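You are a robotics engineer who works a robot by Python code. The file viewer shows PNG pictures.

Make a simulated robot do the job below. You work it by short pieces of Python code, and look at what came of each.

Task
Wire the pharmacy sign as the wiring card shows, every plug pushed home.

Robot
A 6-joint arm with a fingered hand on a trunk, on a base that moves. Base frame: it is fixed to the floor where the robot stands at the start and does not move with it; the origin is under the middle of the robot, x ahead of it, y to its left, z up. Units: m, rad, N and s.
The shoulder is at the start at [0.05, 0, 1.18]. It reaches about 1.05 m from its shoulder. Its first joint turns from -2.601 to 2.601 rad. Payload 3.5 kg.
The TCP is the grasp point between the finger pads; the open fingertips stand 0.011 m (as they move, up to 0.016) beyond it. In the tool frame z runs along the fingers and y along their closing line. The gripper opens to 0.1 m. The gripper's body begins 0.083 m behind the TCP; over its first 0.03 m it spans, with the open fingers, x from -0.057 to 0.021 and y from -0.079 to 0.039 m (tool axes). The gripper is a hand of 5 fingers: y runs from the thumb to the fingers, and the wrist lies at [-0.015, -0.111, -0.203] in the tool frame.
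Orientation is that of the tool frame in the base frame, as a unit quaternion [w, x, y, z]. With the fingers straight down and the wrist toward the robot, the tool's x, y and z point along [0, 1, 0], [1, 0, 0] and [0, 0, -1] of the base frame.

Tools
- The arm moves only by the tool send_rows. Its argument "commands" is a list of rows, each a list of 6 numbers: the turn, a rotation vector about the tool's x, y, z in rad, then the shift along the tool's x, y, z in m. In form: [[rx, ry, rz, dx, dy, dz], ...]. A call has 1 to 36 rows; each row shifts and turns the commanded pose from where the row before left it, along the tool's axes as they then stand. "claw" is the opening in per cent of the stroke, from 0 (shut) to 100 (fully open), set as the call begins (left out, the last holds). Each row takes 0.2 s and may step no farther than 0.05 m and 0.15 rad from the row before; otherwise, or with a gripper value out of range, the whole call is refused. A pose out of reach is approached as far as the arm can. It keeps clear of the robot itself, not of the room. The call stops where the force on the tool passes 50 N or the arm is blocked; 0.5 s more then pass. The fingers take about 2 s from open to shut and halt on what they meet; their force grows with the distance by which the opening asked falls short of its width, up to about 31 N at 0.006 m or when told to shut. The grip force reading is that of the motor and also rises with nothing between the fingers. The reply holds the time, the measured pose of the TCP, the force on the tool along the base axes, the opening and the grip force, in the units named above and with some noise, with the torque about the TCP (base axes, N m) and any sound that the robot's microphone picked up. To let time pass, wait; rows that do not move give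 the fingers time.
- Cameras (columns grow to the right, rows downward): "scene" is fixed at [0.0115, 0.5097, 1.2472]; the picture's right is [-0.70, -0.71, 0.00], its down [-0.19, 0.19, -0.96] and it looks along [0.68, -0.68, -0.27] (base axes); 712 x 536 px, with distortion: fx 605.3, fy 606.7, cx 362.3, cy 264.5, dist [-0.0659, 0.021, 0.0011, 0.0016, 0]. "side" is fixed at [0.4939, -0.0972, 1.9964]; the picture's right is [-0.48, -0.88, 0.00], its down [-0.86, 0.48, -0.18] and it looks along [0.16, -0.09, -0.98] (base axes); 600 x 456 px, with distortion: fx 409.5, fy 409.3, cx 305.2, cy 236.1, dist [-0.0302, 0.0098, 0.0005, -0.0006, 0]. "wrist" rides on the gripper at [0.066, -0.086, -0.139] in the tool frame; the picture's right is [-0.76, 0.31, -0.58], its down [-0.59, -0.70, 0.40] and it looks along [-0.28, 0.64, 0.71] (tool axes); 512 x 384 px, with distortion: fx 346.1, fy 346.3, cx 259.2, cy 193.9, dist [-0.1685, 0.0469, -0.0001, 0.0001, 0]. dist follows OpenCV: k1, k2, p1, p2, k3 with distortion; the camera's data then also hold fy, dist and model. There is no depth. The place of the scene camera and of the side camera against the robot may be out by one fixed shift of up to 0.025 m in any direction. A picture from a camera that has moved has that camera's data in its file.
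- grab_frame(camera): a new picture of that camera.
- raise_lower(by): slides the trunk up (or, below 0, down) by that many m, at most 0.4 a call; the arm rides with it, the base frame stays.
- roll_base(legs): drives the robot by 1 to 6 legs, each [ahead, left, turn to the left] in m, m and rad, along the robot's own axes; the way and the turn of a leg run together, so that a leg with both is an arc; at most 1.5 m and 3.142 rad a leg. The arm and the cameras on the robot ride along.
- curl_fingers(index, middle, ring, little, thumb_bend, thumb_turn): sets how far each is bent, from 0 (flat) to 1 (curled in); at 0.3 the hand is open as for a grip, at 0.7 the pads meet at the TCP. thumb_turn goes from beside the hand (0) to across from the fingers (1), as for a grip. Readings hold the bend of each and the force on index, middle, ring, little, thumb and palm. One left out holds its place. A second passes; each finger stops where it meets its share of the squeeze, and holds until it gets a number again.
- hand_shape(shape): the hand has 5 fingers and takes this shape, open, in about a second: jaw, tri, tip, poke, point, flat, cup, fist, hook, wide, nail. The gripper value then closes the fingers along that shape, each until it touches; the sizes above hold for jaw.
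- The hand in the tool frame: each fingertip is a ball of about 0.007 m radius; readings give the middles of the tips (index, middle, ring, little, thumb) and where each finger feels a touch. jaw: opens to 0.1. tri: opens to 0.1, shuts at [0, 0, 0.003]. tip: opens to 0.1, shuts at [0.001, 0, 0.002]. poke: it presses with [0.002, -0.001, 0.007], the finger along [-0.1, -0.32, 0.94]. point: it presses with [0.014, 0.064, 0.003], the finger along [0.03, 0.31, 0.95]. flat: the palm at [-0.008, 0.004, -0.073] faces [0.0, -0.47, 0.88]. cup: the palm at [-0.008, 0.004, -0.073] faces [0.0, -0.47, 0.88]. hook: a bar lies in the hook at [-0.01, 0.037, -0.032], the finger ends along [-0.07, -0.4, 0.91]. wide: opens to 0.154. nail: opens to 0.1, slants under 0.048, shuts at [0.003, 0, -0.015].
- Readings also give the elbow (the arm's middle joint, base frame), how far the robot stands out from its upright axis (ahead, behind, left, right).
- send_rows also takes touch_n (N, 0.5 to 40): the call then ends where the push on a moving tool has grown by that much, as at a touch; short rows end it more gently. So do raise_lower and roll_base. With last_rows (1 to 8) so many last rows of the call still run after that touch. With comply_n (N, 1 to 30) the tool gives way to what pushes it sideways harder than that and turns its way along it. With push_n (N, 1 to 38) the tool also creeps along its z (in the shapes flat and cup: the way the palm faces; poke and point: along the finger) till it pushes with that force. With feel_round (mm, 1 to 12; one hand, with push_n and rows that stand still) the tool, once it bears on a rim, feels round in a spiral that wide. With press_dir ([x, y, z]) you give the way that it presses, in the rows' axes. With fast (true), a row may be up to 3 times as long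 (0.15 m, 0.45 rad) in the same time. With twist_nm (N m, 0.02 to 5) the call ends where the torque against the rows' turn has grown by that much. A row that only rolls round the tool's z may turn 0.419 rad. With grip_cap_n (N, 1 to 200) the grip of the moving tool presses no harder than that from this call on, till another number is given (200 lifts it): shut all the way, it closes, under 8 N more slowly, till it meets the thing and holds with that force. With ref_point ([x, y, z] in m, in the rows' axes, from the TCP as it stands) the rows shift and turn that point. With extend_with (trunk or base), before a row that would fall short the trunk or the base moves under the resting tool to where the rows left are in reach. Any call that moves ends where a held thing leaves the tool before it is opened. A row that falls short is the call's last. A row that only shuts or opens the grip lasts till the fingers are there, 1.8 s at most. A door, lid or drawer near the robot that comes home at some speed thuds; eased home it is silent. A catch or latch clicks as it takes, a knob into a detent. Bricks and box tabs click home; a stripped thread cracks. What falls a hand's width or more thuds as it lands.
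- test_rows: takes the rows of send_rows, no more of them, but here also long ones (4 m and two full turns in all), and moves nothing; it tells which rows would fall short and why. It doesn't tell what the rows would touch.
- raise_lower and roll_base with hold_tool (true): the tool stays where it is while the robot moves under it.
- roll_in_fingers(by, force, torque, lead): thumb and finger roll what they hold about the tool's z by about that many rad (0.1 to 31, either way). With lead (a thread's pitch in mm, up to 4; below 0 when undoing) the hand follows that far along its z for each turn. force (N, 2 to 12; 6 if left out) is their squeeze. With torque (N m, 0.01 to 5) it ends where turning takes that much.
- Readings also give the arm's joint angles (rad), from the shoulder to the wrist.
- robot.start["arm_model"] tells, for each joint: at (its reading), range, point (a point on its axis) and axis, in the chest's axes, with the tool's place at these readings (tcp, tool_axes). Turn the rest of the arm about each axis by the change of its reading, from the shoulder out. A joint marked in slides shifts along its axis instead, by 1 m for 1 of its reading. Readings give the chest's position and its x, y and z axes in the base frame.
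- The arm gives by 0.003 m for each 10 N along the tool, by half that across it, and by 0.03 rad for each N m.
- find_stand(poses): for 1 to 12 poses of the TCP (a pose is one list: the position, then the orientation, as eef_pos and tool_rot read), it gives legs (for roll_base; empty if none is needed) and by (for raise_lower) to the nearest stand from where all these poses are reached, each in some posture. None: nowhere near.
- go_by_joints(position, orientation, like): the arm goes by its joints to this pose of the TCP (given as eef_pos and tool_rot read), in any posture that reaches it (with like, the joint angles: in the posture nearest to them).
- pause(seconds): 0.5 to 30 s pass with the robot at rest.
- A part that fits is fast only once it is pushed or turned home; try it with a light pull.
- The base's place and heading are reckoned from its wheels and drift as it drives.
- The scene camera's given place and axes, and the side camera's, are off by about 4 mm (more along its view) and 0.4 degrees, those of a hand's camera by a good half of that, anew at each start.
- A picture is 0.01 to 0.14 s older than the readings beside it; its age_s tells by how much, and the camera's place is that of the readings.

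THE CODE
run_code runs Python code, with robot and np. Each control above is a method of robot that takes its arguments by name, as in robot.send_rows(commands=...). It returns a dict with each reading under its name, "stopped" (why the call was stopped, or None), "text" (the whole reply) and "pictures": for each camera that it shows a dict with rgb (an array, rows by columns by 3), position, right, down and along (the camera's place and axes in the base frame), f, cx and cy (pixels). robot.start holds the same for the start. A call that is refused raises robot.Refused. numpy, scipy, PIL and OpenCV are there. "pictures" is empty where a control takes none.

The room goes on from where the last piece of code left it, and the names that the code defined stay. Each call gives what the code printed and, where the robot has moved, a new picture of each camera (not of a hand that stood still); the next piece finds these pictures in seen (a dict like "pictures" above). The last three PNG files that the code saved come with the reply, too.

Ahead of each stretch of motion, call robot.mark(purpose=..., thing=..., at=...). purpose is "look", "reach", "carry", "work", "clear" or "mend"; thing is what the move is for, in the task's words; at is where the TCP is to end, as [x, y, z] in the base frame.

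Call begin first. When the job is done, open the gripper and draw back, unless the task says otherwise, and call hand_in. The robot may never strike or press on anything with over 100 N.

Request:
begin()

```text
The code runs in /workdir/runs/start0.
clock: 0.0
eef_pos: [0.4212, -0.4129, 1.1957]
tool_rot: [0.0, 0.707, 0.707, 0.0]
ft_force: [0.7, -0.8, -0.6]
torque: [0.0, -0.01, 0.01]
finger_gap: 0.1
grasp_force: 0.1
shape: jaw
bend: [0.3, 0.3, 0.3, 0.3, 0.3, 0.98]
finger forces: [0.0, 0.1, 0.0, 0.1, 0.0, 0.0]
fingertips: [[0.0069, 0.0549, -0.0005], [-0.0109, 0.0568, 0.0038], [-0.028, 0.0571, 0.0001], [-0.0437, 0.0539, -0.0199], [0.0008, -0.0584, 0.0029]]
joint angles: [1.025, 1.983, 0.0, 0.065, 0.541, -1.604, -0.899]
elbow: [0.2596, -0.3476, 1.3549]
trunk travel left (down, up): [-0.675, 0.035]
robot x, y, heading: [0.0029, 0.0, 0.006]
stands out: [0.492, 0.31, 0.31, 0.479]
chest position: [0.0007, 0.0005, 1.1788]
chest axes: [[1.0, 0.0, -0.0001], [0.0, 1.0, 0.0004], [0.0001, -0.0004, 1.0]]
at 0 s; pictures: scene, wrist, side
```

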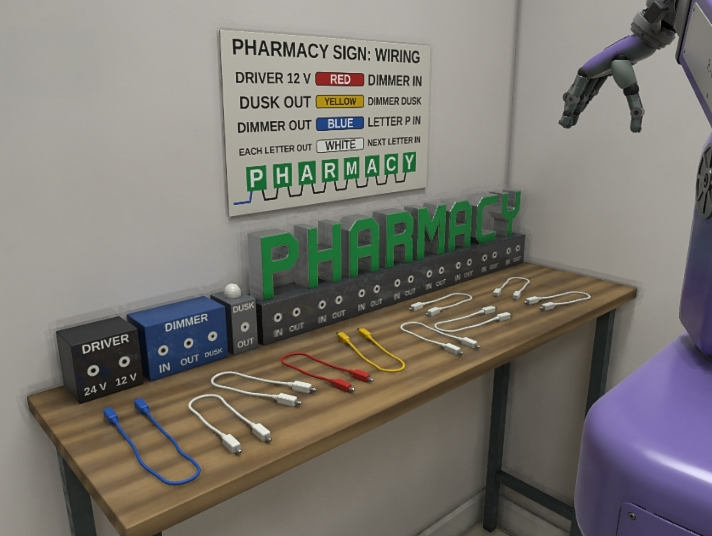

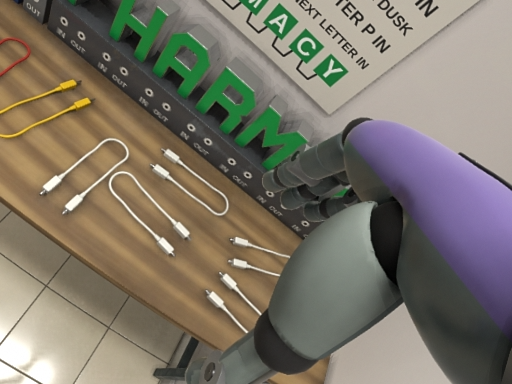

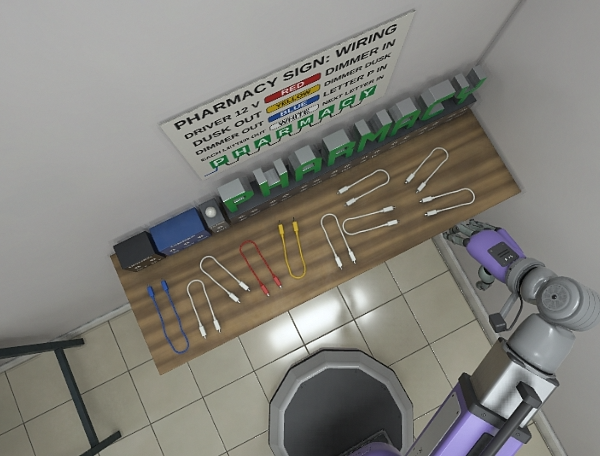

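```python
import cv2, json
from PIL import Image
print(robot.start.keys())
for k,v in robot.start.items():
    if k not in ('pictures',): print(k, v)
for c,p in robot.start['pictures'].items():
    print(c, {k:(v if k!='rgb' else v.shape) for k,v in p.items()})
P0=robot.start['pictures']
def up(img,box,s,name):
    x0,y0,x1,y1=box
    c=img[y0:y1,x0:x1]
    c=cv2.resize(c,None,fx=s,fy=s,interpolation=cv2.INTER_CUBIC)
    Image.fromarray(c).save(name)
up(P0['scene']['rgb'],(20,260,420,520),3,'a.png')
up(P0['scene']['rgb'],(330,170,650,390),4,'b.png')
up(P0['side']['rgb'],(90,50,540,390),3,'c.png')
```

```text
dict_keys(['stopped', 'text', 'clock', 'eef_pos', 'tool_rot', 'ft_force', 'torque', 'finger_gap', 'grasp_force', 'shape', 'bend', 'finger forces', 'fingertips', 'joint angles', 'elbow', 'trunk travel left (down, up)', 'robot x, y, heading', 'stands out', 'chest position', 'chest axes', 'pictures', 'arm_model'])
stopped None
text clock: 0.0
eef_pos: [0.4212, -0.4129, 1.1957]
tool_rot: [0.0, 0.707, 0.707, 0.0]
ft_force: [0.7, -0.8, -0.6]
torque: [0.0, -0.01, 0.01]
finger_gap: 0.1
grasp_force: 0.1
shape: jaw
bend: [0.3, 0.3, 0.3, 0.3, 0.3, 0.98]
finger forces: [0.0, 0.1, 0.0, 0.1, 0.0, 0.0]
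fingertips: [[0.0069, 0.0549, -0.0005], [-0.0109, 0.0568, 0.0038], [-0.028, 0.0571, 0.0001], [-0.0437, 0.0539, -0.0199], [0.0008, -0.0584, 0.0029]]
joint angles: [1.025, 1.983, 0.0, 0.065, 0.541, -1.604, -0.899]
elbow: [0.2596, -0.3476, 1.3549]
trunk travel left (down, up): [-0.675, 0.035]
robot x, y, heading: [0.0029, 0.0, 0.006]
stands out: [0.492, 0.31, 0.31, 0.479]
chest position: [0.0007, 0.0005, 1.1788]
chest axes: [[1.0, 0.0, -0.0001], [0.0, 1.0, 0.0004], [0.0001, -0.0004, 1.0]]
clock 0.0
eef_pos [0.4212, -0.4129, 1.1957]
tool_rot [0.0, 0.707, 0.707, 0.0]
ft_force [0.7, -0.8, -0.6]
torque [0.0, -0.01, 0.01]
finger_gap 0.1
grasp_force 0.1
shape jaw
bend [0.3, 0.3, 0.3, 0.3, 0.3, 0.98]
finger forces [0.0, 0.1, 0.0, 0.1, 0.0, 0.0]
fingertips [[0.0069, 0.0549, -0.0005], [-0.0109, 0.0568, 0.0038], [-0.028, 0.0571, 0.0001], [-0.0437, 0.0539, -0.0199], [0.0008, -0.0584, 0.0029]]
joint angles [1.025, 1.983, 0.0, 0.065, 0.541, -1.604, -0.899]
elbow [0.2596, -0.3476, 1.3549]
trunk travel left (down, up) [-0.675, 0.035]
robot x, y, heading [0.0029, 0.0, 0.006]
stands out [0.492, 0.31, 0.31, 0.479]
chest position [0.0007, 0.0005, 1.1788]
chest axes [[1.0, 0.0, -0.0001], [0.0, 1.0, 0.0004], [0.0001, -0.0004, 1.0]]
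arm_model {'at': [1.02416, 1.98339, 0.0, 0.0651, 0.54018, -1.60448, -0.89954], 'range': [[-2.56563, 2.56563], [0.66323, 2.40855], [0.0, 0.0], [0.0, 0.33161], [-2.86234, 2.86234], [-2.00713, 2.00713], [-3.00197, 3.00197]], 'point': [[0.0499, 0.0004, -0.1297], [0.0499, 0.0004, 0.0003], [0.2213, -0.2813, 0.1448], [0.2618, -0.3479, 0.1789], [0.2618, -0.3479, 0.1789], [0.3094, -0.4262, 0.2191], [0.3486, -0.4262, 0.1671]], 'axis': [[0.0001, -0.0004, -1.0], [-0.8543, -0.5198, 0.0001], [0.0, 0.0, 0.0], [0.4761, -0.7825, 0.4012], [0.4761, -0.7825, 0.4012], [-0.6254, -0.6221, -0.471], [0.6018, -0.0004, -0.7986]], 'slides': [False, False, False, True, False, False, False], 'tcp': [0.4207, -0.4112, 0.0161], 'tool_axes': [[0.0001, 1.0, -0.0004], [1.0, -0.0001, 0.0], [0.0, -0.0004, -1.0]]}
scene {'position': array([0.0115, 0.5097, 1.2472]), 'right': array([-0.7027, -0.7115,  0.    ]), 'down': array([-0.194 ,  0.1916, -0.9621]), 'along': array([ 0.6846, -0.676 , -0.2726]), 'f': 605.3, 'cx': 362.3, 'cy': 264.5, 'fy': 606.7, 'dist': array([-0.0659,  0.021 ,  0.0011,  0.0016,  0.    ]), 'model': 'radial', 'age_s': 0.102, 'rgb': (536, 712, 3)}
wrist {'position': array([ 0.3358, -0.3453,  1.3336]), 'right': array([ 0.3071, -0.7573,  0.5765]), 'down': array([-0.7027, -0.589 , -0.3992]), 'along': array([ 0.6418, -0.2825, -0.713 ]), 'f': 346.1, 'cx': 259.2, 'cy': 193.9, 'fy': 346.3, 'dist': array([-1.685e-01,  4.690e-02, -1.000e-04,  1.000e-04,  0.000e+00]), 'model': 'radial', 'age_s': 0.021, 'rgb': (384, 512, 3)}
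side {'position': array([ 0.4939, -0.0972,  1.9964]), 'right': array([-0.4827, -0.8758,  0.    ]), 'down': array([-0.8619,  0.4751, -0.1771]), 'along': array([ 0.1551, -0.0855, -0.9842]), 'f': 409.5, 'cx': 305.2, 'cy': 236.1, 'fy': 409.3, 'dist': array([-0.0302,  0.0098,  0.0005, -0.0006,  0.    ]), 'model': 'radial', 'age_s': 0.044, 'rgb': (456, 600, 3)}
at 0 s; pictures: a.png, b.png, c.png
```

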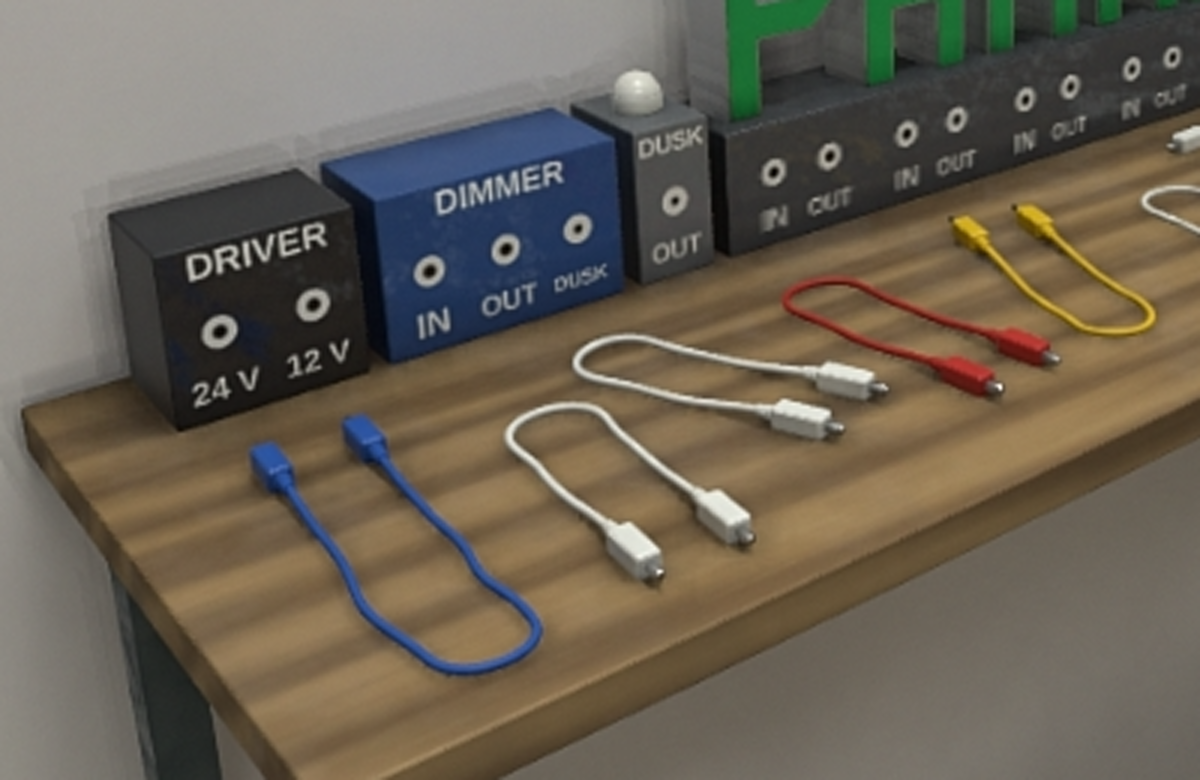

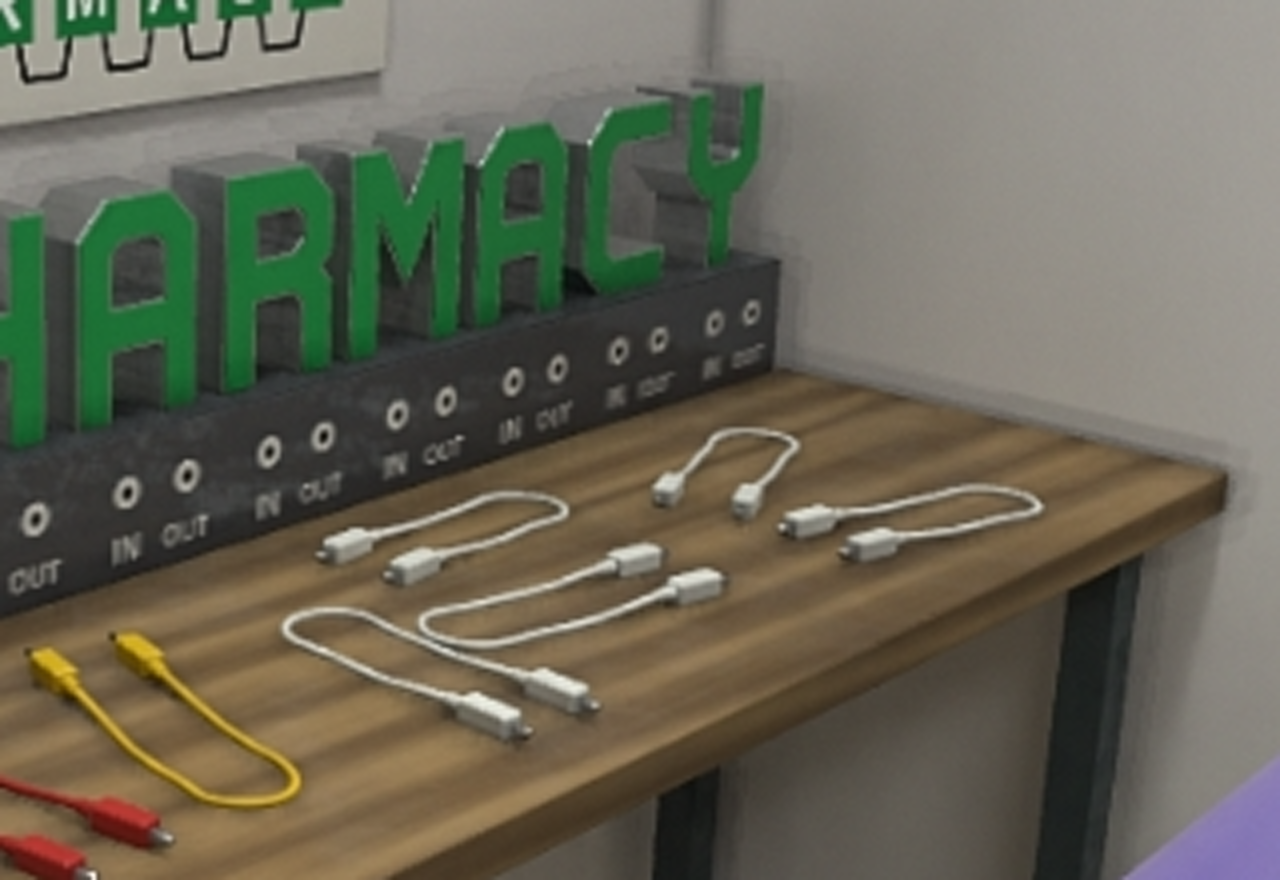

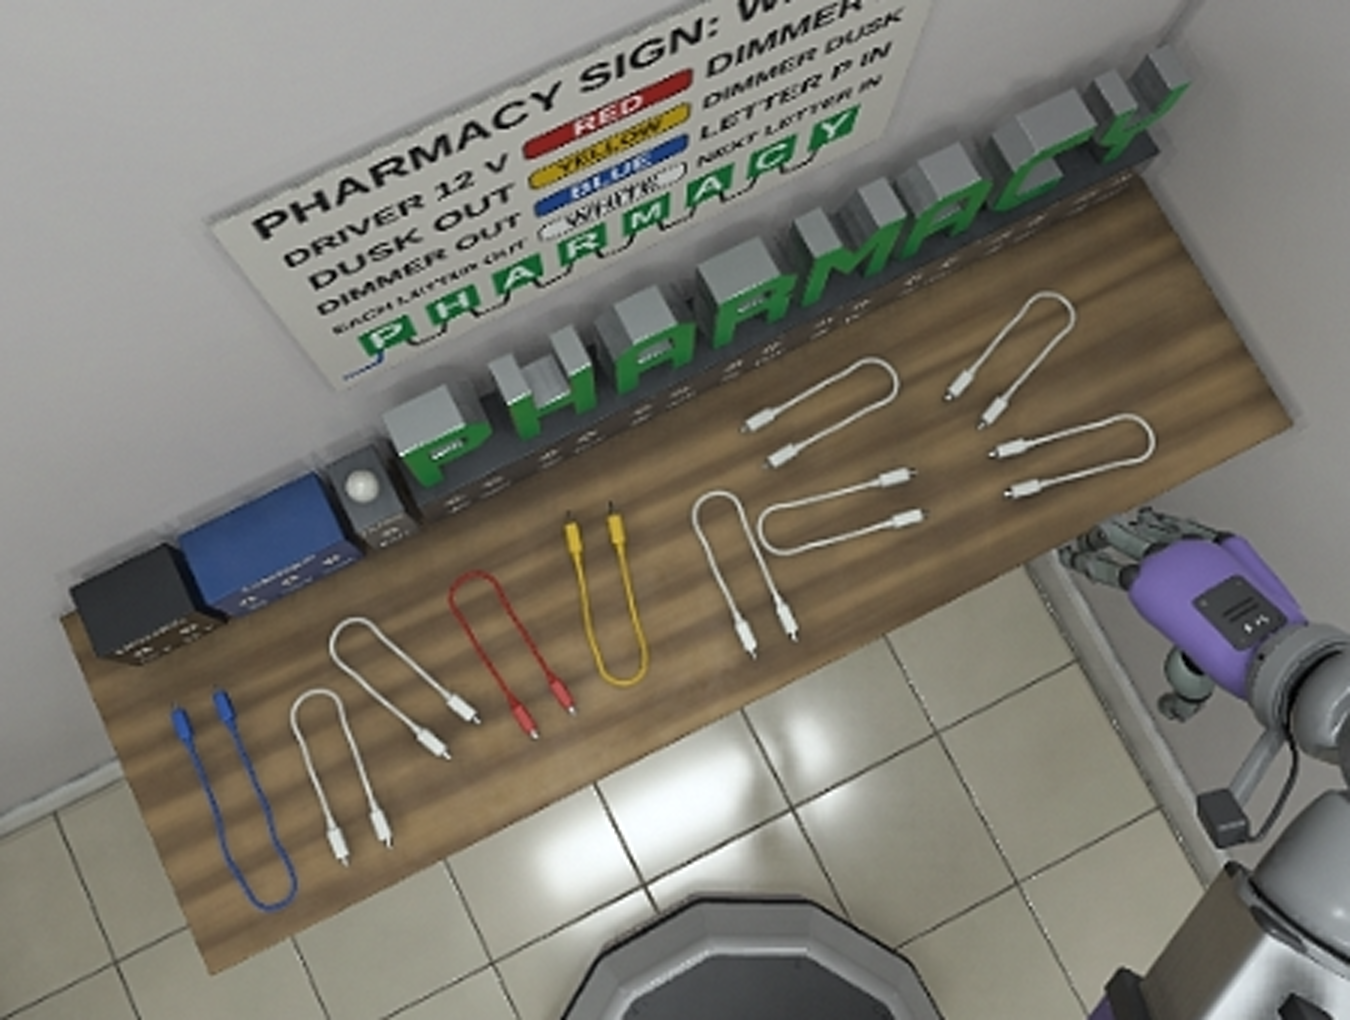

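```python
from scipy.spatial.transform import Rotation as Rot
from scipy.optimize import least_squares
def camR(p): 
    R=np.array([p['right'],p['down'],p['along']],float)
    u,s,vt=np.linalg.svd(R); return u@vt
def K(p): return np.array([[p['f'],0,p['cx']],[0,p['fy'],p['cy']],[0,0,1.]])
def proj(p,X):
    X=np.atleast_2d(np.array(X,float))
    Xc=(X-p['position'])@camR(p).T
    uv,_=cv2.projectPoints(Xc,np.zeros(3),np.zeros(3),K(p),np.array(p['dist'],float))
    return uv.reshape(-1,2)
def ray(p,uv):
    uv=np.atleast_2d(np.array(uv,float))
    n=cv2.undistortPointsIter(uv.reshape(-1,1,2),K(p),np.array(p['dist'],float),None,None,(cv2.TERM_CRITERIA_COUNT|cv2.TERM_CRITERIA_EPS,50,1e-9)).reshape(-1,2)
    d=np.c_[n,np.ones(len(n))]@camR(p)
    return d/np.linalg.norm(d,axis=1)[:,None]
def onz(p,uv,z):
    d=ray(p,uv); t=(z-p['position'][2])/d[:,2]; return p['position']+d*t[:,None]
def tri(obs):
    A=np.zeros((3,3));b=np.zeros(3)
    for p,uv in obs:
        d=ray(p,uv)[0];M=np.eye(3)-np.outer(d,d);A+=M;b+=M@p['position']
    X=np.linalg.solve(A,b)
    return X,[np.round(proj(p,X)[0]-uv,1) for p,uv in obs]
def avg(cam,n=8):
    ims=[]
    for i in range(n):
        r=robot.grab_frame(camera=cam); p=r['pictures'][cam]; ims.append(p['rgb'].astype(np.float32))
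    p=dict(p); p['rgb']=np.clip(np.mean(ims,0)+.5,0,255).astype(np.uint8); return p
def grid(img,box,s,name,step=10,marks=None):
    x0,y0,x1,y1=box
    c=cv2.resize(img[y0:y1,x0:x1],None,fx=s,fy=s,interpolation=cv2.INTER_CUBIC).copy()
    for x in range((x0//step+1)*step,x1,step):
        X=int((x-x0+.5)*s); cv2.line(c,(X,0),(X,8),(255,255,0),1)
        if x%(2*step)==0: cv2.putText(c,str(x),(X-12,20),0,0.4,(255,255,0),1)
    for y in range((y0//step+1)*step,y1,step):
        Y=int((y-y0+.5)*s); cv2.line(c,(0,Y),(8,Y),(255,255,0),1)
        if y%(2*step)==0: cv2.putText(c,str(y),(10,Y+4),0,0.4,(255,255,0),1)
    if marks is not None:
        for m in marks:
            cv2.drawMarker(c,(int(round((m[0]-x0+.5)*s-.5)),int(round((m[1]-y0+.5)*s-.5))),(255,0,255),cv2.MARKER_CROSS,7,1)
    Image.fromarray(c).save(name)
A0={c:avg(c,10) for c in ('scene','side','wrist')}
print(robot.grab_frame(camera='side')['text'])
up(A0['wrist']['rgb'],(0,0,340,340),4,'a.png')
up(A0['scene']['rgb'],(210,20,440,225),5,'b.png')
up(A0['side']['rgb'],(100,190,330,390),6,'c.png')
```

```text
taken
at 0 s; pictures: a.png, b.png, c.png
```

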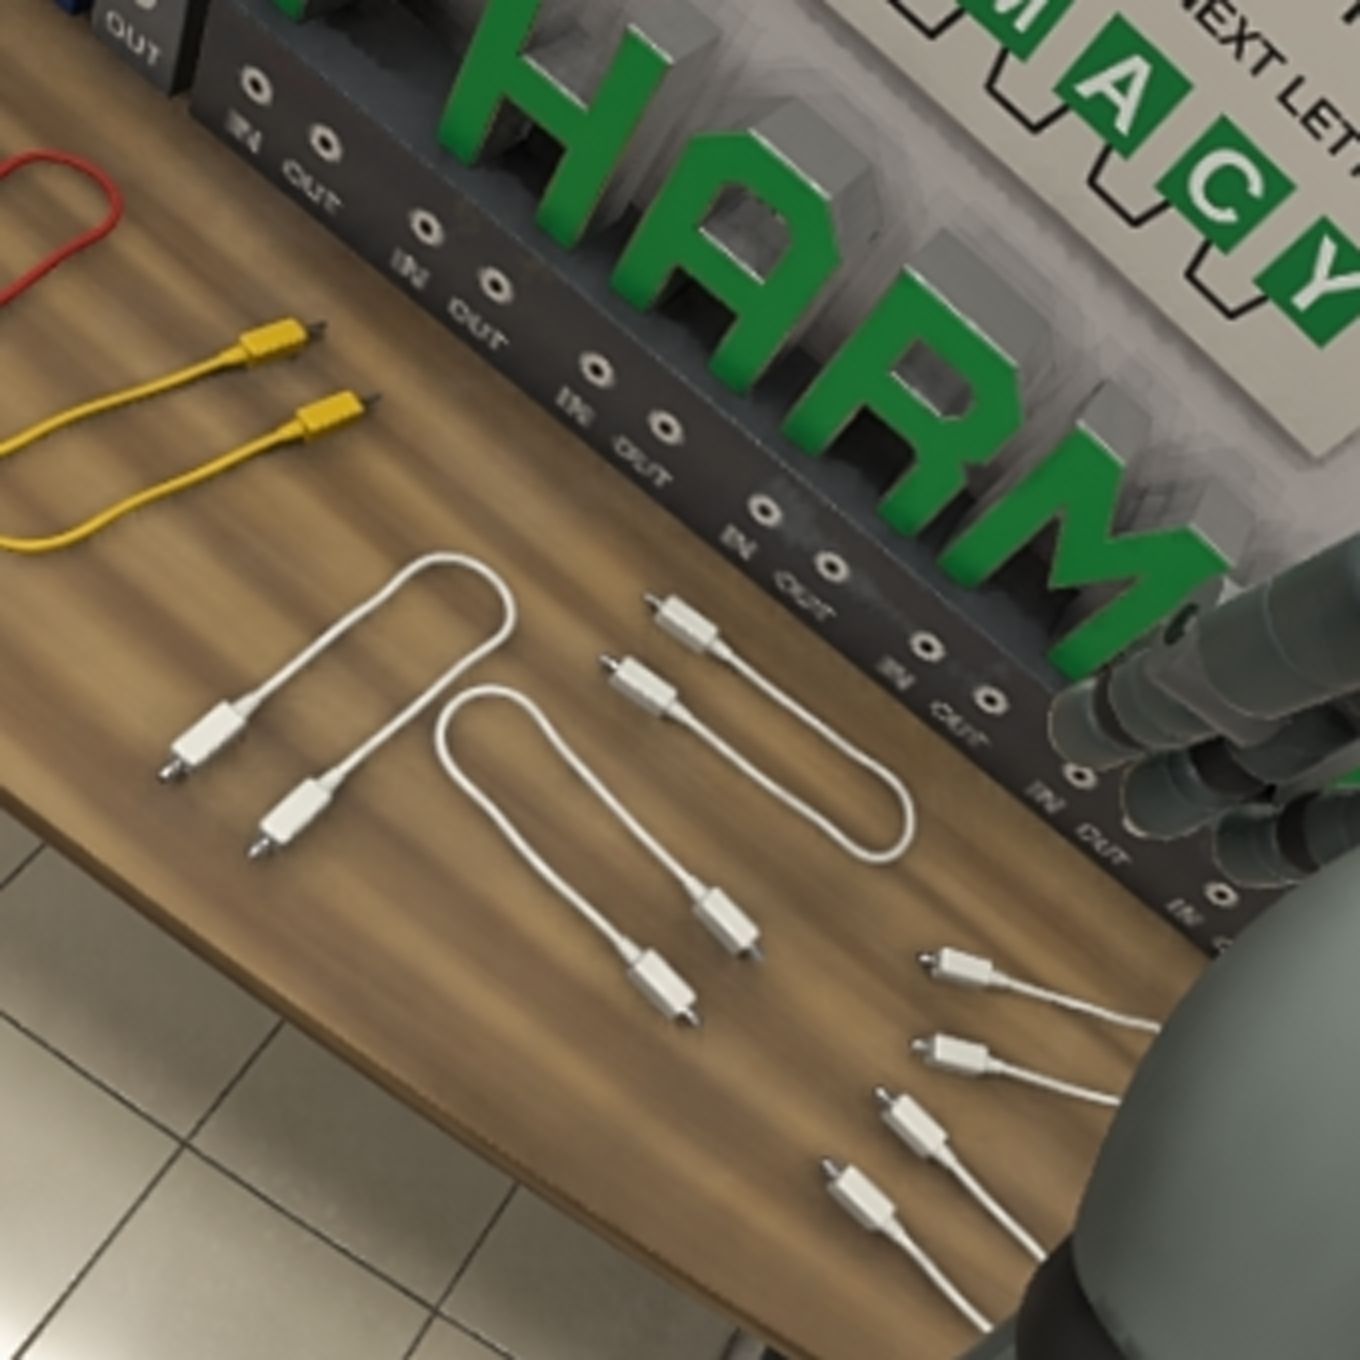

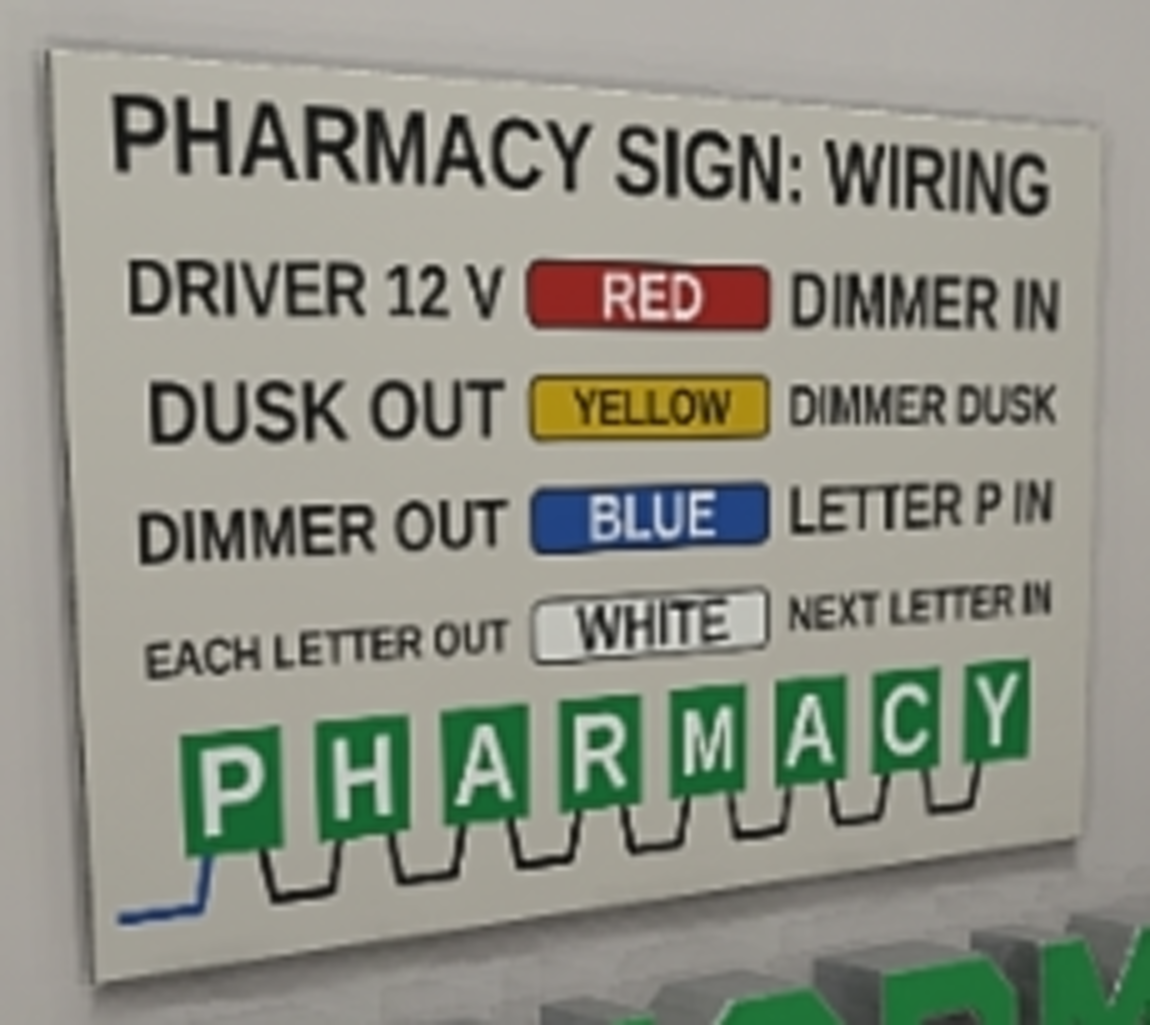

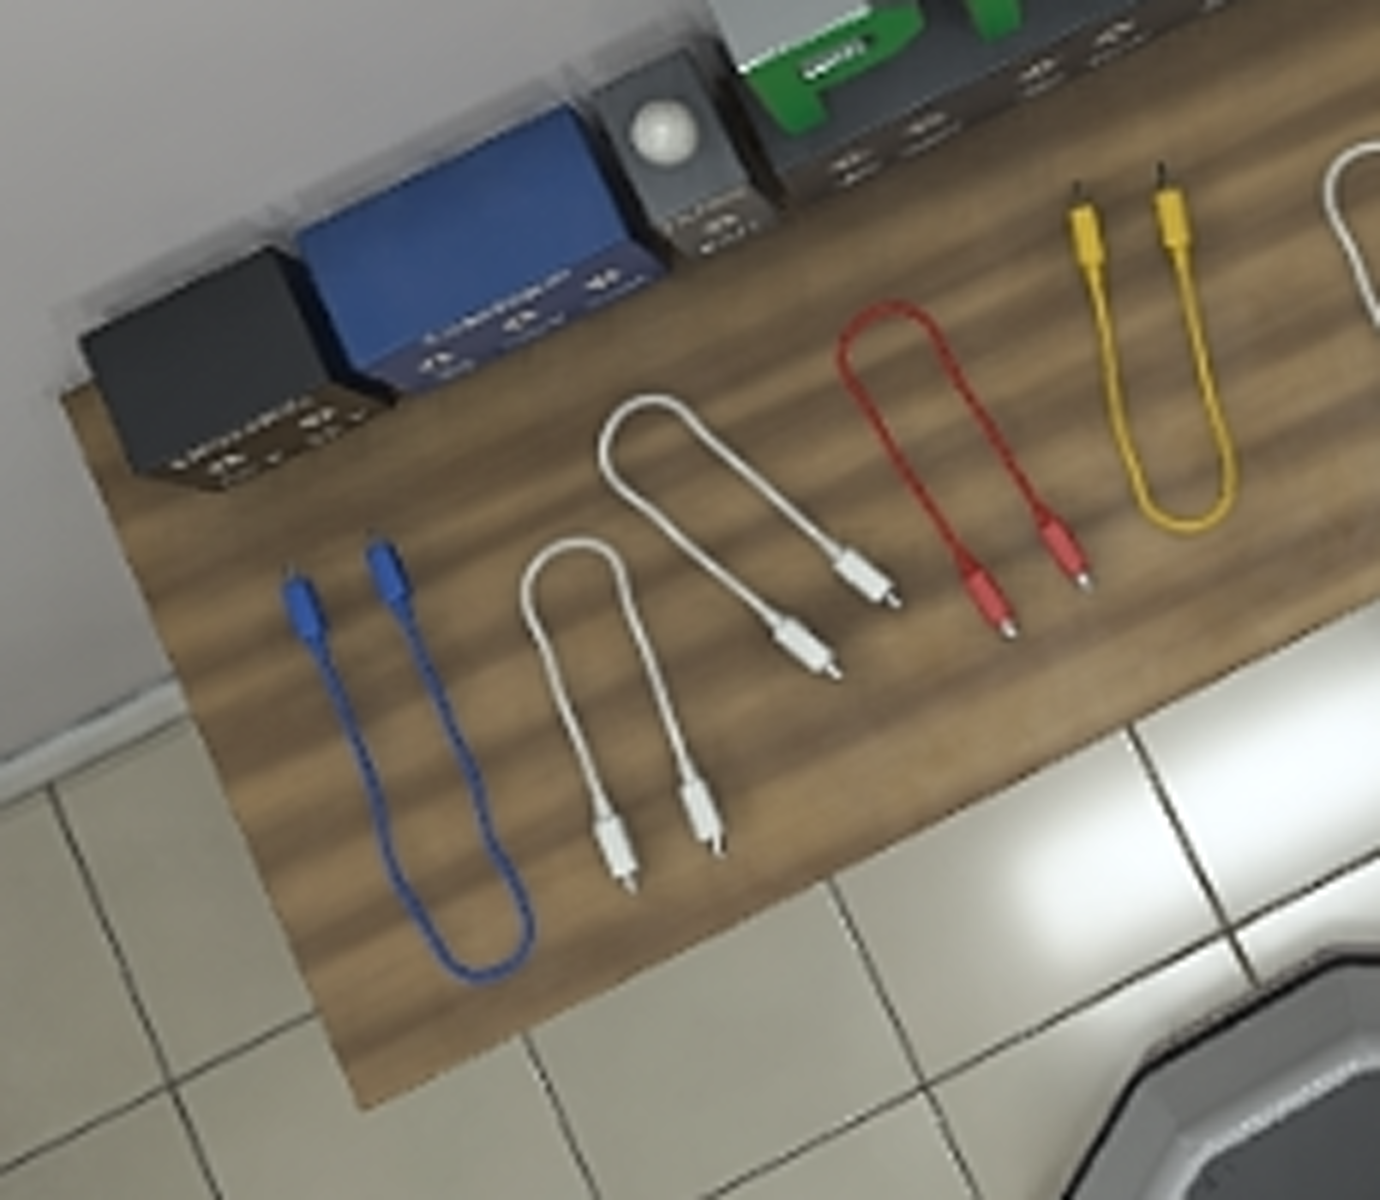

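```python
def cr(box,s,pt): return np.array([box[0]+(pt[0]+.5)/s-.5, box[1]+(pt[1]+.5)/s-.5])
def ringc(img,uv,r=6,it=4):
    g=img.astype(float).min(2)
    uv=np.array(uv,float)
    for _ in range(it):
        x0,y0=int(round(uv[0])),int(round(uv[1]))
        R=int(r+2)
        ys,xs=np.mgrid[y0-R:y0+R+1,x0-R:x0+R+1]
        w=g[y0-R:y0+R+1,x0-R:x0+R+1]
        m=np.hypot(xs-uv[0],ys-uv[1])<=r
        bg=np.percentile(w,30)
        ww=np.clip(w-bg-8,0,None)*m
        uv=np.array([(ww*xs).sum(),(ww*ys).sum()])/ww.sum()
    return uv
names=['24V','12V','DIN','DOUT','DDUSK','KOUT']+[l+s for l in ['P','H','A1','R','M','A2','C','Y'] for s in ('i','o')]
sa=[(219,331),(313,304),(428,270),(505,248),(577,228),(674,201),(773,172),(828,156),(905,134),(956,120),(1025,99),(1070,87),(1131,69),(1172,57)]
sb=[(397,414),(446,400),(513,382),(557,369),(618,351),(658,339),(714,323),(751,313)]
sc_uv=[cr((20,260),3,p) for p in sa]+[cr((330,170),4,p) for p in sb]
sc_uv=[ringc(A0['scene']['rgb'],u,r=(8 if i<6 else 6.5 if i<10 else 5)) for i,u in enumerate(sc_uv)]
SC=dict(zip(names,sc_uv))
wr={'Pi':(256,86),'Po':(324,143),'Hi':(426,227),'Ho':(495,285),'A1i':(596,369),'A1o':(665,427),'Ri':(764,510),'Ro':(831,566),'Mi':(927,646),'Mo':(990,699),'A2i':(1079,775),'Ci':(1220,893)}
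WR={k:ringc(A0['wrist']['rgb'],cr((0,0),4,v),r=6) for k,v in wr.items()}
for k in WR:
    X,e=tri([(A0['scene'],SC[k]),(A0['wrist'],WR[k])]); print(k,X.round(4),e)
grid(A0['side']['rgb'],(300,120,500,290),7,'a.png')
grid(A0['scene']['rgb'],(390,260,610,370),6,'b.png')
grid(A0['scene']['rgb'],(90,310,420,500),4,'c.png')
```

```text
Pi [ 0.7925 -0.0651  0.8779] [array([2.4, 3. ]), array([ 1.1, -3.7])]
Po [ 0.7909 -0.1041  0.8779] [array([2.4, 2.9]), array([ 1.1, -3.7])]
Hi [ 0.7883 -0.1612  0.878 ] [array([2.4, 2.8]), array([ 1.2, -3.7])]
Ho [ 0.7866 -0.2002  0.8782] [array([2.4, 2.7]), array([ 1.2, -3.6])]
A1i [ 0.7841 -0.2571  0.8784] [array([2.4, 2.6]), array([ 1.2, -3.6])]
A1o [ 0.7825 -0.296   0.8783] [array([2.4, 2.4]), array([ 1.2, -3.6])]
Ri [ 0.7802 -0.3532  0.8784] [array([2.4, 2.3]), array([ 1.1, -3.5])]
Ro [ 0.7783 -0.3918  0.8784] [array([2.4, 2.2]), array([ 1.1, -3.5])]
Mi [ 0.7755 -0.4482  0.879 ] [array([2.5, 2.2]), array([ 1.1, -3.6])]
Mo [ 0.7736 -0.4869  0.8789] [array([2.5, 2. ]), array([ 1.1, -3.5])]
A2i [ 0.7713 -0.5434  0.8793] [array([2.4, 1.8]), array([ 1. , -3.3])]
Ci [ 0.7664 -0.638   0.8801] [array([2.4, 1.6]), array([ 0.8, -3.2])]
at 0 s; pictures: a.png, b.png, c.png
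```

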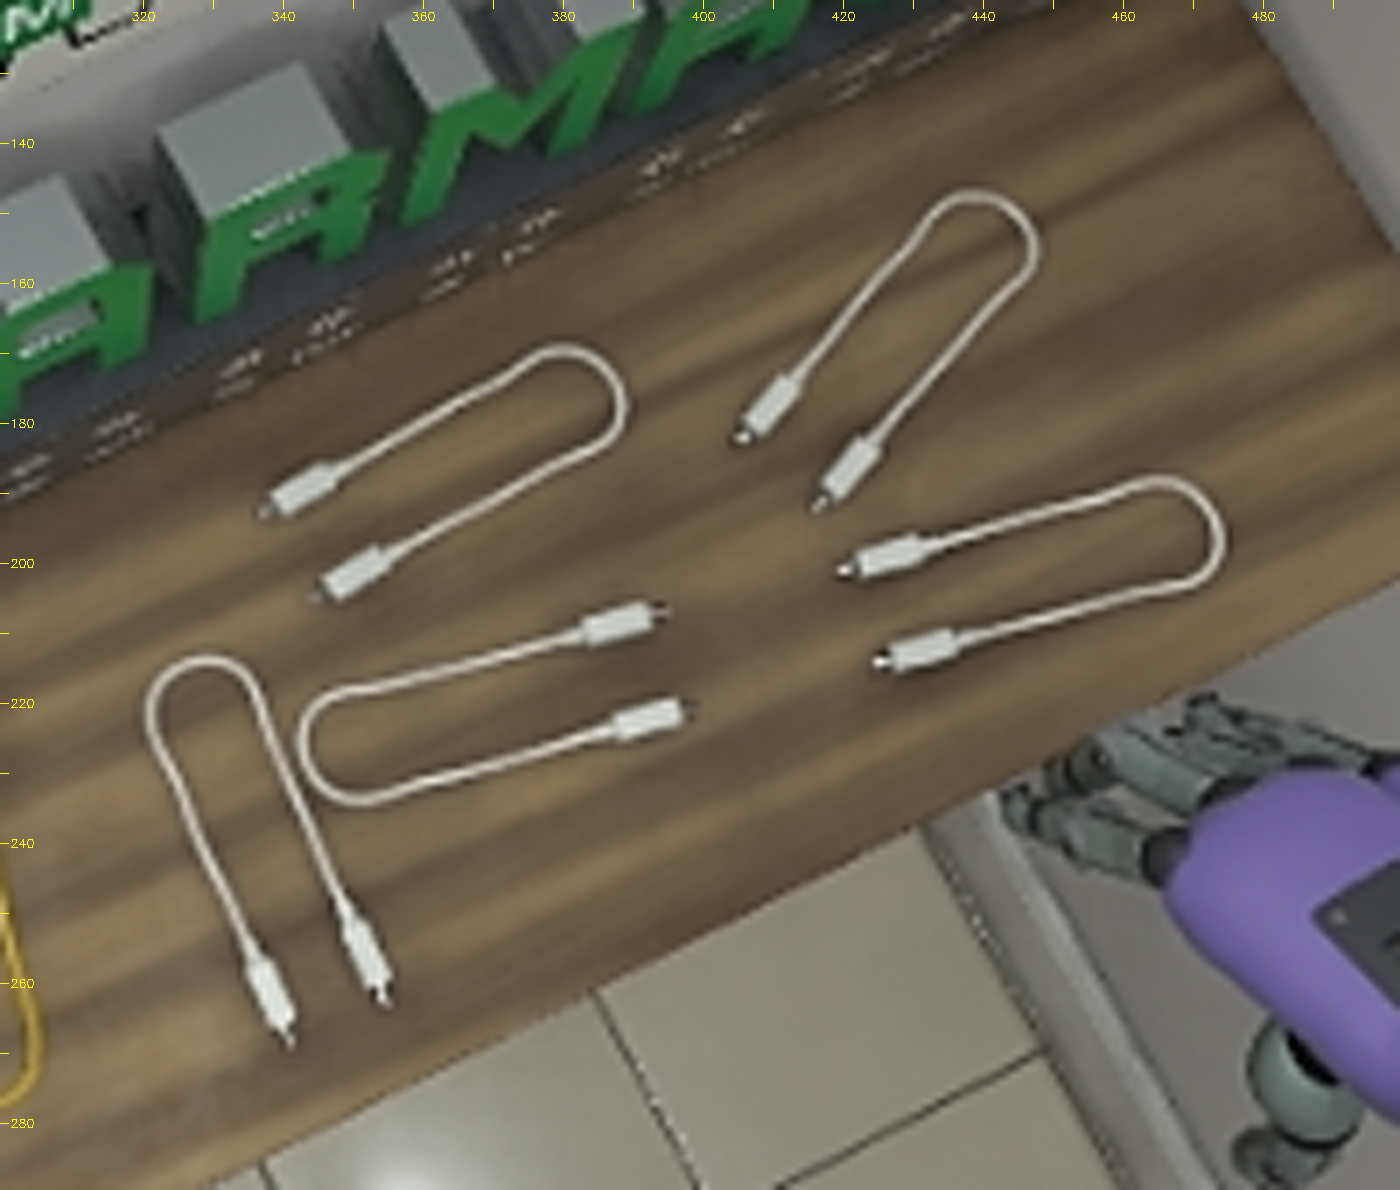

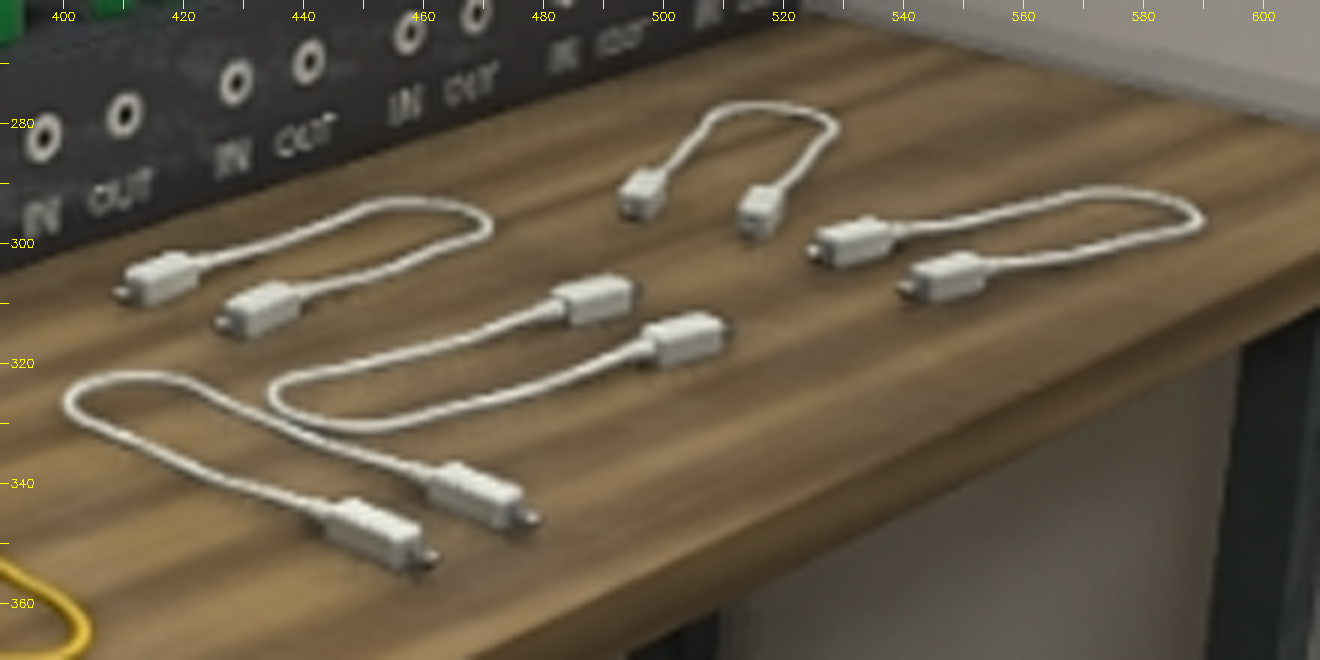

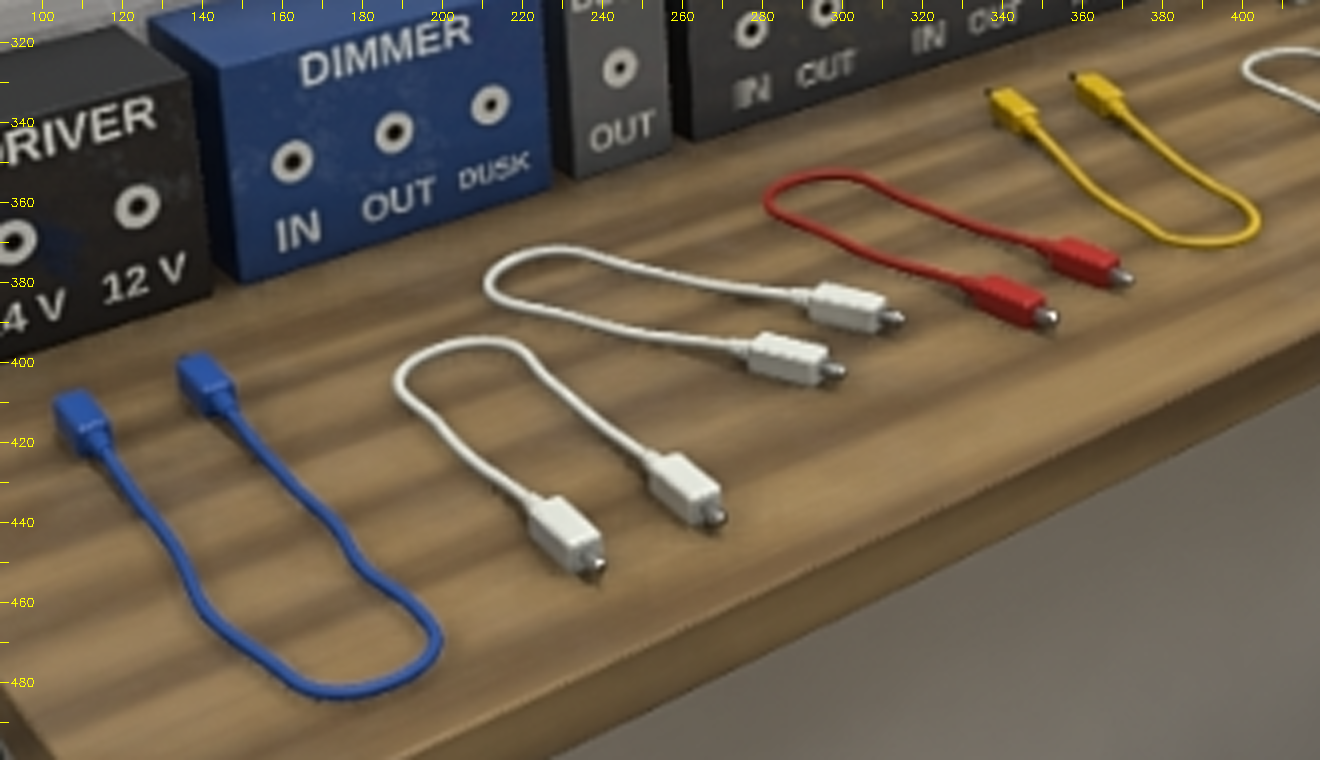

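```python
def blobc(img,uv,kind,rad,ko,s=6):
    x0,y0=int(uv[0])-rad,int(uv[1])-rad
    c=cv2.resize(img[y0:y0+2*rad+1,x0:x0+2*rad+1],None,fx=s,fy=s,interpolation=cv2.INTER_CUBIC).astype(float)
    R,G,B=c[...,0],c[...,1],c[...,2]
    f={'W':B,'B':B-R,'R':R-G,'Y':G-B}[kind]
    cen=((np.array(uv)-[x0,y0])+.5)*s
    hi=np.percentile(f[int(cen[1])-s:int(cen[1])+s,int(cen[0])-s:int(cen[0])+s],50); lo=np.median(f)
    m=(f>lo+0.42*(hi-lo)).astype(np.uint8)
    k=cv2.getStructuringElement(cv2.MORPH_ELLIPSE,(int(ko*s)|1,int(ko*s)|1))
    m=cv2.morphologyEx(m,cv2.MORPH_OPEN,k)
    n,l=cv2.connectedComponents(m); i=l[int(cen[1]),int(cen[0])]
    if i==0: return None
    ys,xs=np.nonzero(l==i)
    return np.array([x0+(xs.mean()+.5)/s-.5,y0+(ys.mean()+.5)/s-.5])
pl_side={'Ba':cr((100,190),6,(302,607)),'Bb':cr((100,190),6,(388,573)),'W1a':cr((100,190),6,(617,845)),'W1b':cr((100,190),6,(702,810)),
'W2a':cr((100,190),6,(803,643)),'W2b':cr((100,190),6,(863,573)),'Ra':cr((100,190),6,(988,596)),'Rb':cr((100,190),6,(1064,547)),'Ya':cr((100,190),6,(1086,236)),'Yb':cr((100,190),6,(1173,219))}
for k,v in {'W3a':(270,992),'W3b':(367,955),'W4a':(617,623),'W4b':(648,718),'W5a':(303,489),'W5b':(355,573),'W6a':(771,404),'W6b':(850,469),'W7a':(890,555),'W7b':(923,650)}.items(): pl_side[k]=cr((300,120),7,v)
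pl_scene={k:cr((90,310),4,v) for k,v in {'Ba':(82,417),'Bb':(205,381),'W1a':(565,532),'W1b':(685,488),'W2a':(787,358),'W2b':(845,308),'Ra':(1008,300),'Rb':(1085,261),'Ya':(1013,109),'Yb':(1099,93)}.items()}
for k,v in {'W3a':(374,533),'W3b':(474,496),'W4a':(595,299),'W4b':(684,338),'W5a':(161,278),'W5b':(261,308),'W6a':(643,192),'W6b':(761,207),'W7a':(853,241),'W7b':(948,277)}.items(): pl_scene[k]=cr((390,260),6,v)
pl_wr={k:cr((0,0),4,v) for k,v in {'Ya':(273,341),'Yb':(330,414),'W3a':(208,733),'W3b':(296,811),'W4a':(727,920),'W4b':(663,985),'W5a':(686,624),'W5b':(643,686),'W6a':(963,966),'W6b':(957,1054),'W7a':(915,1125),'W7b':(862,1198)}.items()}
OB=[]
for cam,d,rad,ko in (('side',pl_side,10,3),('scene',pl_scene,16,4.8),('wrist',pl_wr,15,5)):
    for k,v in d.items():
        c=blobc(A0[cam]['rgb'],v,k[0],rad,ko)
        if c is None or np.linalg.norm(c-v)>1.2: print(cam,k,v,c); c=v
        OB.append((cam,k,c))
pn=list(pl_side)
def adj(p,dp,dr):
    q=dict(p); R=Rot.from_rotvec(dr).as_matrix()
    q['position']=p['position']+dp
    M=camR(p)
    q['right'],q['down'],q['along']=R@M[0],R@M[1],R@M[2]
    return q
def unpack(x):
    sh=x[0:3]
    cams={'scene':adj(A0['scene'],sh+x[3:6],x[6:9]),'side':adj(A0['side'],sh+x[9:12],x[12:15]),'wrist':adj(A0['wrist'],x[15:18],x[18:21])}
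    zp=x[21]; x0,y0,zs,th,pitch,dd=x[22:28]
    u=np.array([np.sin(th),-np.cos(th),0])
    S={}
    for i,l in enumerate(['P','H','A1','R','M','A2','C','Y']):
        S[l+'i']=np.array([x0,y0,zs])+u*pitch*i; S[l+'o']=S[l+'i']+u*dd
    PL={k:np.array([x[28+2*i],x[29+2*i],zp]) for i,k in enumerate(pn)}
    return cams,S,PL
def res(x):
    cams,S,PL=unpack(x); r=[]
    for cam,k,c in OB: r+=list((proj(cams[cam],PL[k])[0]-c)/0.35)
    for k in S:
        r+=list((proj(cams['scene'],S[k])[0]-SC[k])/0.2)
        if k in WR: r+=list((proj(cams['wrist'],S[k])[0]-WR[k])/0.2)
    r+=list(x[0:3]/0.015)+list(x[3:6]/0.003)+list(x[6:9]/0.005)+list(x[9:12]/0.003)+list(x[12:15]/0.005)+list(x[15:18]/0.002)+list(x[18:21]/0.004)
    return np.array(r)
x=np.zeros(68); x[21]=0.83; x[22:28]=[0.79,-0.065,0.878,-0.045,0.096,0.039]
for i,k in enumerate(pn): x[28+2*i:30+2*i]=onz(A0['side'],pl_side[k],0.83)[0,:2]
sol=least_squares(res,x); x=sol.x
print(sol.cost,len(sol.fun)); print(x[:28].round(4))
cov=np.linalg.inv(sol.jac.T@sol.jac); print(np.sqrt(np.diag(cov))[:28].round(4))
CAM,S,PL=unpack(x)
for k in PL: print(k,PL[k].round(4))
for k in S: print(k,S[k].round(4))
for k in names[:6]:
    p=onz(CAM['scene'],SC[k],x[24])[0]
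    n=np.array([np.cos(x[25]),np.sin(x[25]),0]); d=ray(CAM['scene'],SC[k])[0]; t=(S['Pi']-CAM['scene']['position'])@n/(d@n)
    print(k,p.round(4),(CAM['scene']['position']+t*d).round(4))
```

```text
side Ba [149.91666667 290.75      ] [150.50434513 291.94847921]
scene Ba [110.125 413.875] [110.93301928 415.50912389]
scene Bb [140.875 404.875] [141.80044154 405.91873463]
scene W1a [230.875 442.625] [230.30451047 439.82556648]
scene W1b [260.875 431.625] [260.55356578 428.68441651]
scene W2a [286.375 399.125] [286.9047183  396.80695099]
scene W2b [300.875 386.625] [300.13818425 385.1938696 ]
scene Ra [341.625 384.625] [341.09186924 383.42464588]
scene Rb [360.875 374.875] [359.90846061 373.81172964]
scene W3a [451.91666667 348.41666667] [452.55405752 346.53941962]
scene W3b [468.58333333 342.25      ] [468.19694989 340.54575163]
scene W5a [416.41666667 305.91666667] [417.551951   305.24500907]
scene W5b [433.08333333 310.91666667] [434.31325156 309.99009941]
scene W6a [496.75       291.58333333] [497.00910364 290.25360144]
scene W7a [531.75 299.75] [533.28296703 299.11698718]
scene W7b [547.58333333 305.75      ] [549.12374672 304.87216566]
wrist Ya [67.875 84.875] [66.70451662 84.56667856]
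wrist Yb [ 82.125 103.125] [ 80.92671792 102.97629345]
38.635074395287695 181
[-5.700e-03  1.280e-02 -1.150e-02  2.000e-04  3.100e-03  2.100e-03
 -3.100e-03  9.500e-03 -2.700e-03 -4.000e-04 -2.600e-03 -2.600e-03
 -5.300e-03  1.400e-03  3.000e-04  1.000e-04 -2.000e-04  2.000e-04
 -1.600e-03 -0.000e+00  4.200e-03  8.249e-01  7.984e-01 -5.950e-02
  8.617e-01 -3.630e-02  9.840e-02  3.990e-02]
[0.0042 0.0049 0.0036 0.0027 0.0027 0.0027 0.0007 0.0021 0.0026 0.0027
 0.0027 0.0027 0.0028 0.0035 0.0027 0.002  0.002  0.002  0.0015 0.0034
 0.0026 0.0037 0.0035 0.0029 0.0036 0.0026 0.0005 0.0003]
Ba [0.7418 0.2633 0.8249]
Bb [0.7356 0.2224 0.8249]
W1a [0.5738 0.1832 0.8249]
W1b [0.5692 0.1417 0.8249]
W2a [0.6137 0.0663 0.8249]
W2b [0.629  0.0277 0.8249]
Ra [ 0.593  -0.0194  0.8249]
Rb [ 0.5961 -0.0618  0.8249]
Ya [ 0.7198 -0.1423  0.8249]
Yb [ 0.7075 -0.1826  0.8249]
W3a [ 0.5596 -0.2403  0.8249]
W3b [ 0.5551 -0.2822  0.8249]
W4a [ 0.6238 -0.4438  0.8249]
W4b [ 0.5835 -0.4338  0.8249]
W5a [ 0.7373 -0.3582  0.8249]
W5b [ 0.6953 -0.3592  0.8249]
W6a [ 0.6746 -0.5512  0.8249]
W6b [ 0.6352 -0.5664  0.8249]
W7a [ 0.5942 -0.5602  0.8249]
W7b [ 0.5531 -0.5512  0.8249]
Pi [ 0.7984 -0.0595  0.8617]
Po [ 0.797  -0.0994  0.8617]
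Hi [ 0.7949 -0.1578  0.8617]
Ho [ 0.7934 -0.1977  0.8617]
A1i [ 0.7913 -0.2562  0.8617]
A1o [ 0.7898 -0.2961  0.8617]
Ri [ 0.7877 -0.3545  0.8617]
Ro [ 0.7863 -0.3944  0.8617]
Mi [ 0.7841 -0.4528  0.8617]
Mo [ 0.7827 -0.4928  0.8617]
A2i [ 0.7806 -0.5512  0.8617]
A2o [ 0.7791 -0.5911  0.8617]
Ci [ 0.777  -0.6495  0.8617]
Co [ 0.7756 -0.6894  0.8617]
Yi [ 0.7734 -0.7479  0.8617]
Yo [ 0.772  -0.7878  0.8617]
24V [0.8101 0.2551 0.8617] [0.8098 0.2552 0.8619]
12V [0.8085 0.2101 0.8617] [0.8082 0.2102 0.8619]
DIN [0.8064 0.1501 0.8617] [0.806  0.1502 0.8619]
DOUT [0.8047 0.1082 0.8617] [0.8045 0.1083 0.8618]
DDUSK [0.8031 0.0665 0.8617] [0.803  0.0666 0.8618]
KOUT [0.8008 0.0065 0.8617] [0.8008 0.0065 0.8617]
at 0 s; pictures: none, as the robot has not moved
```

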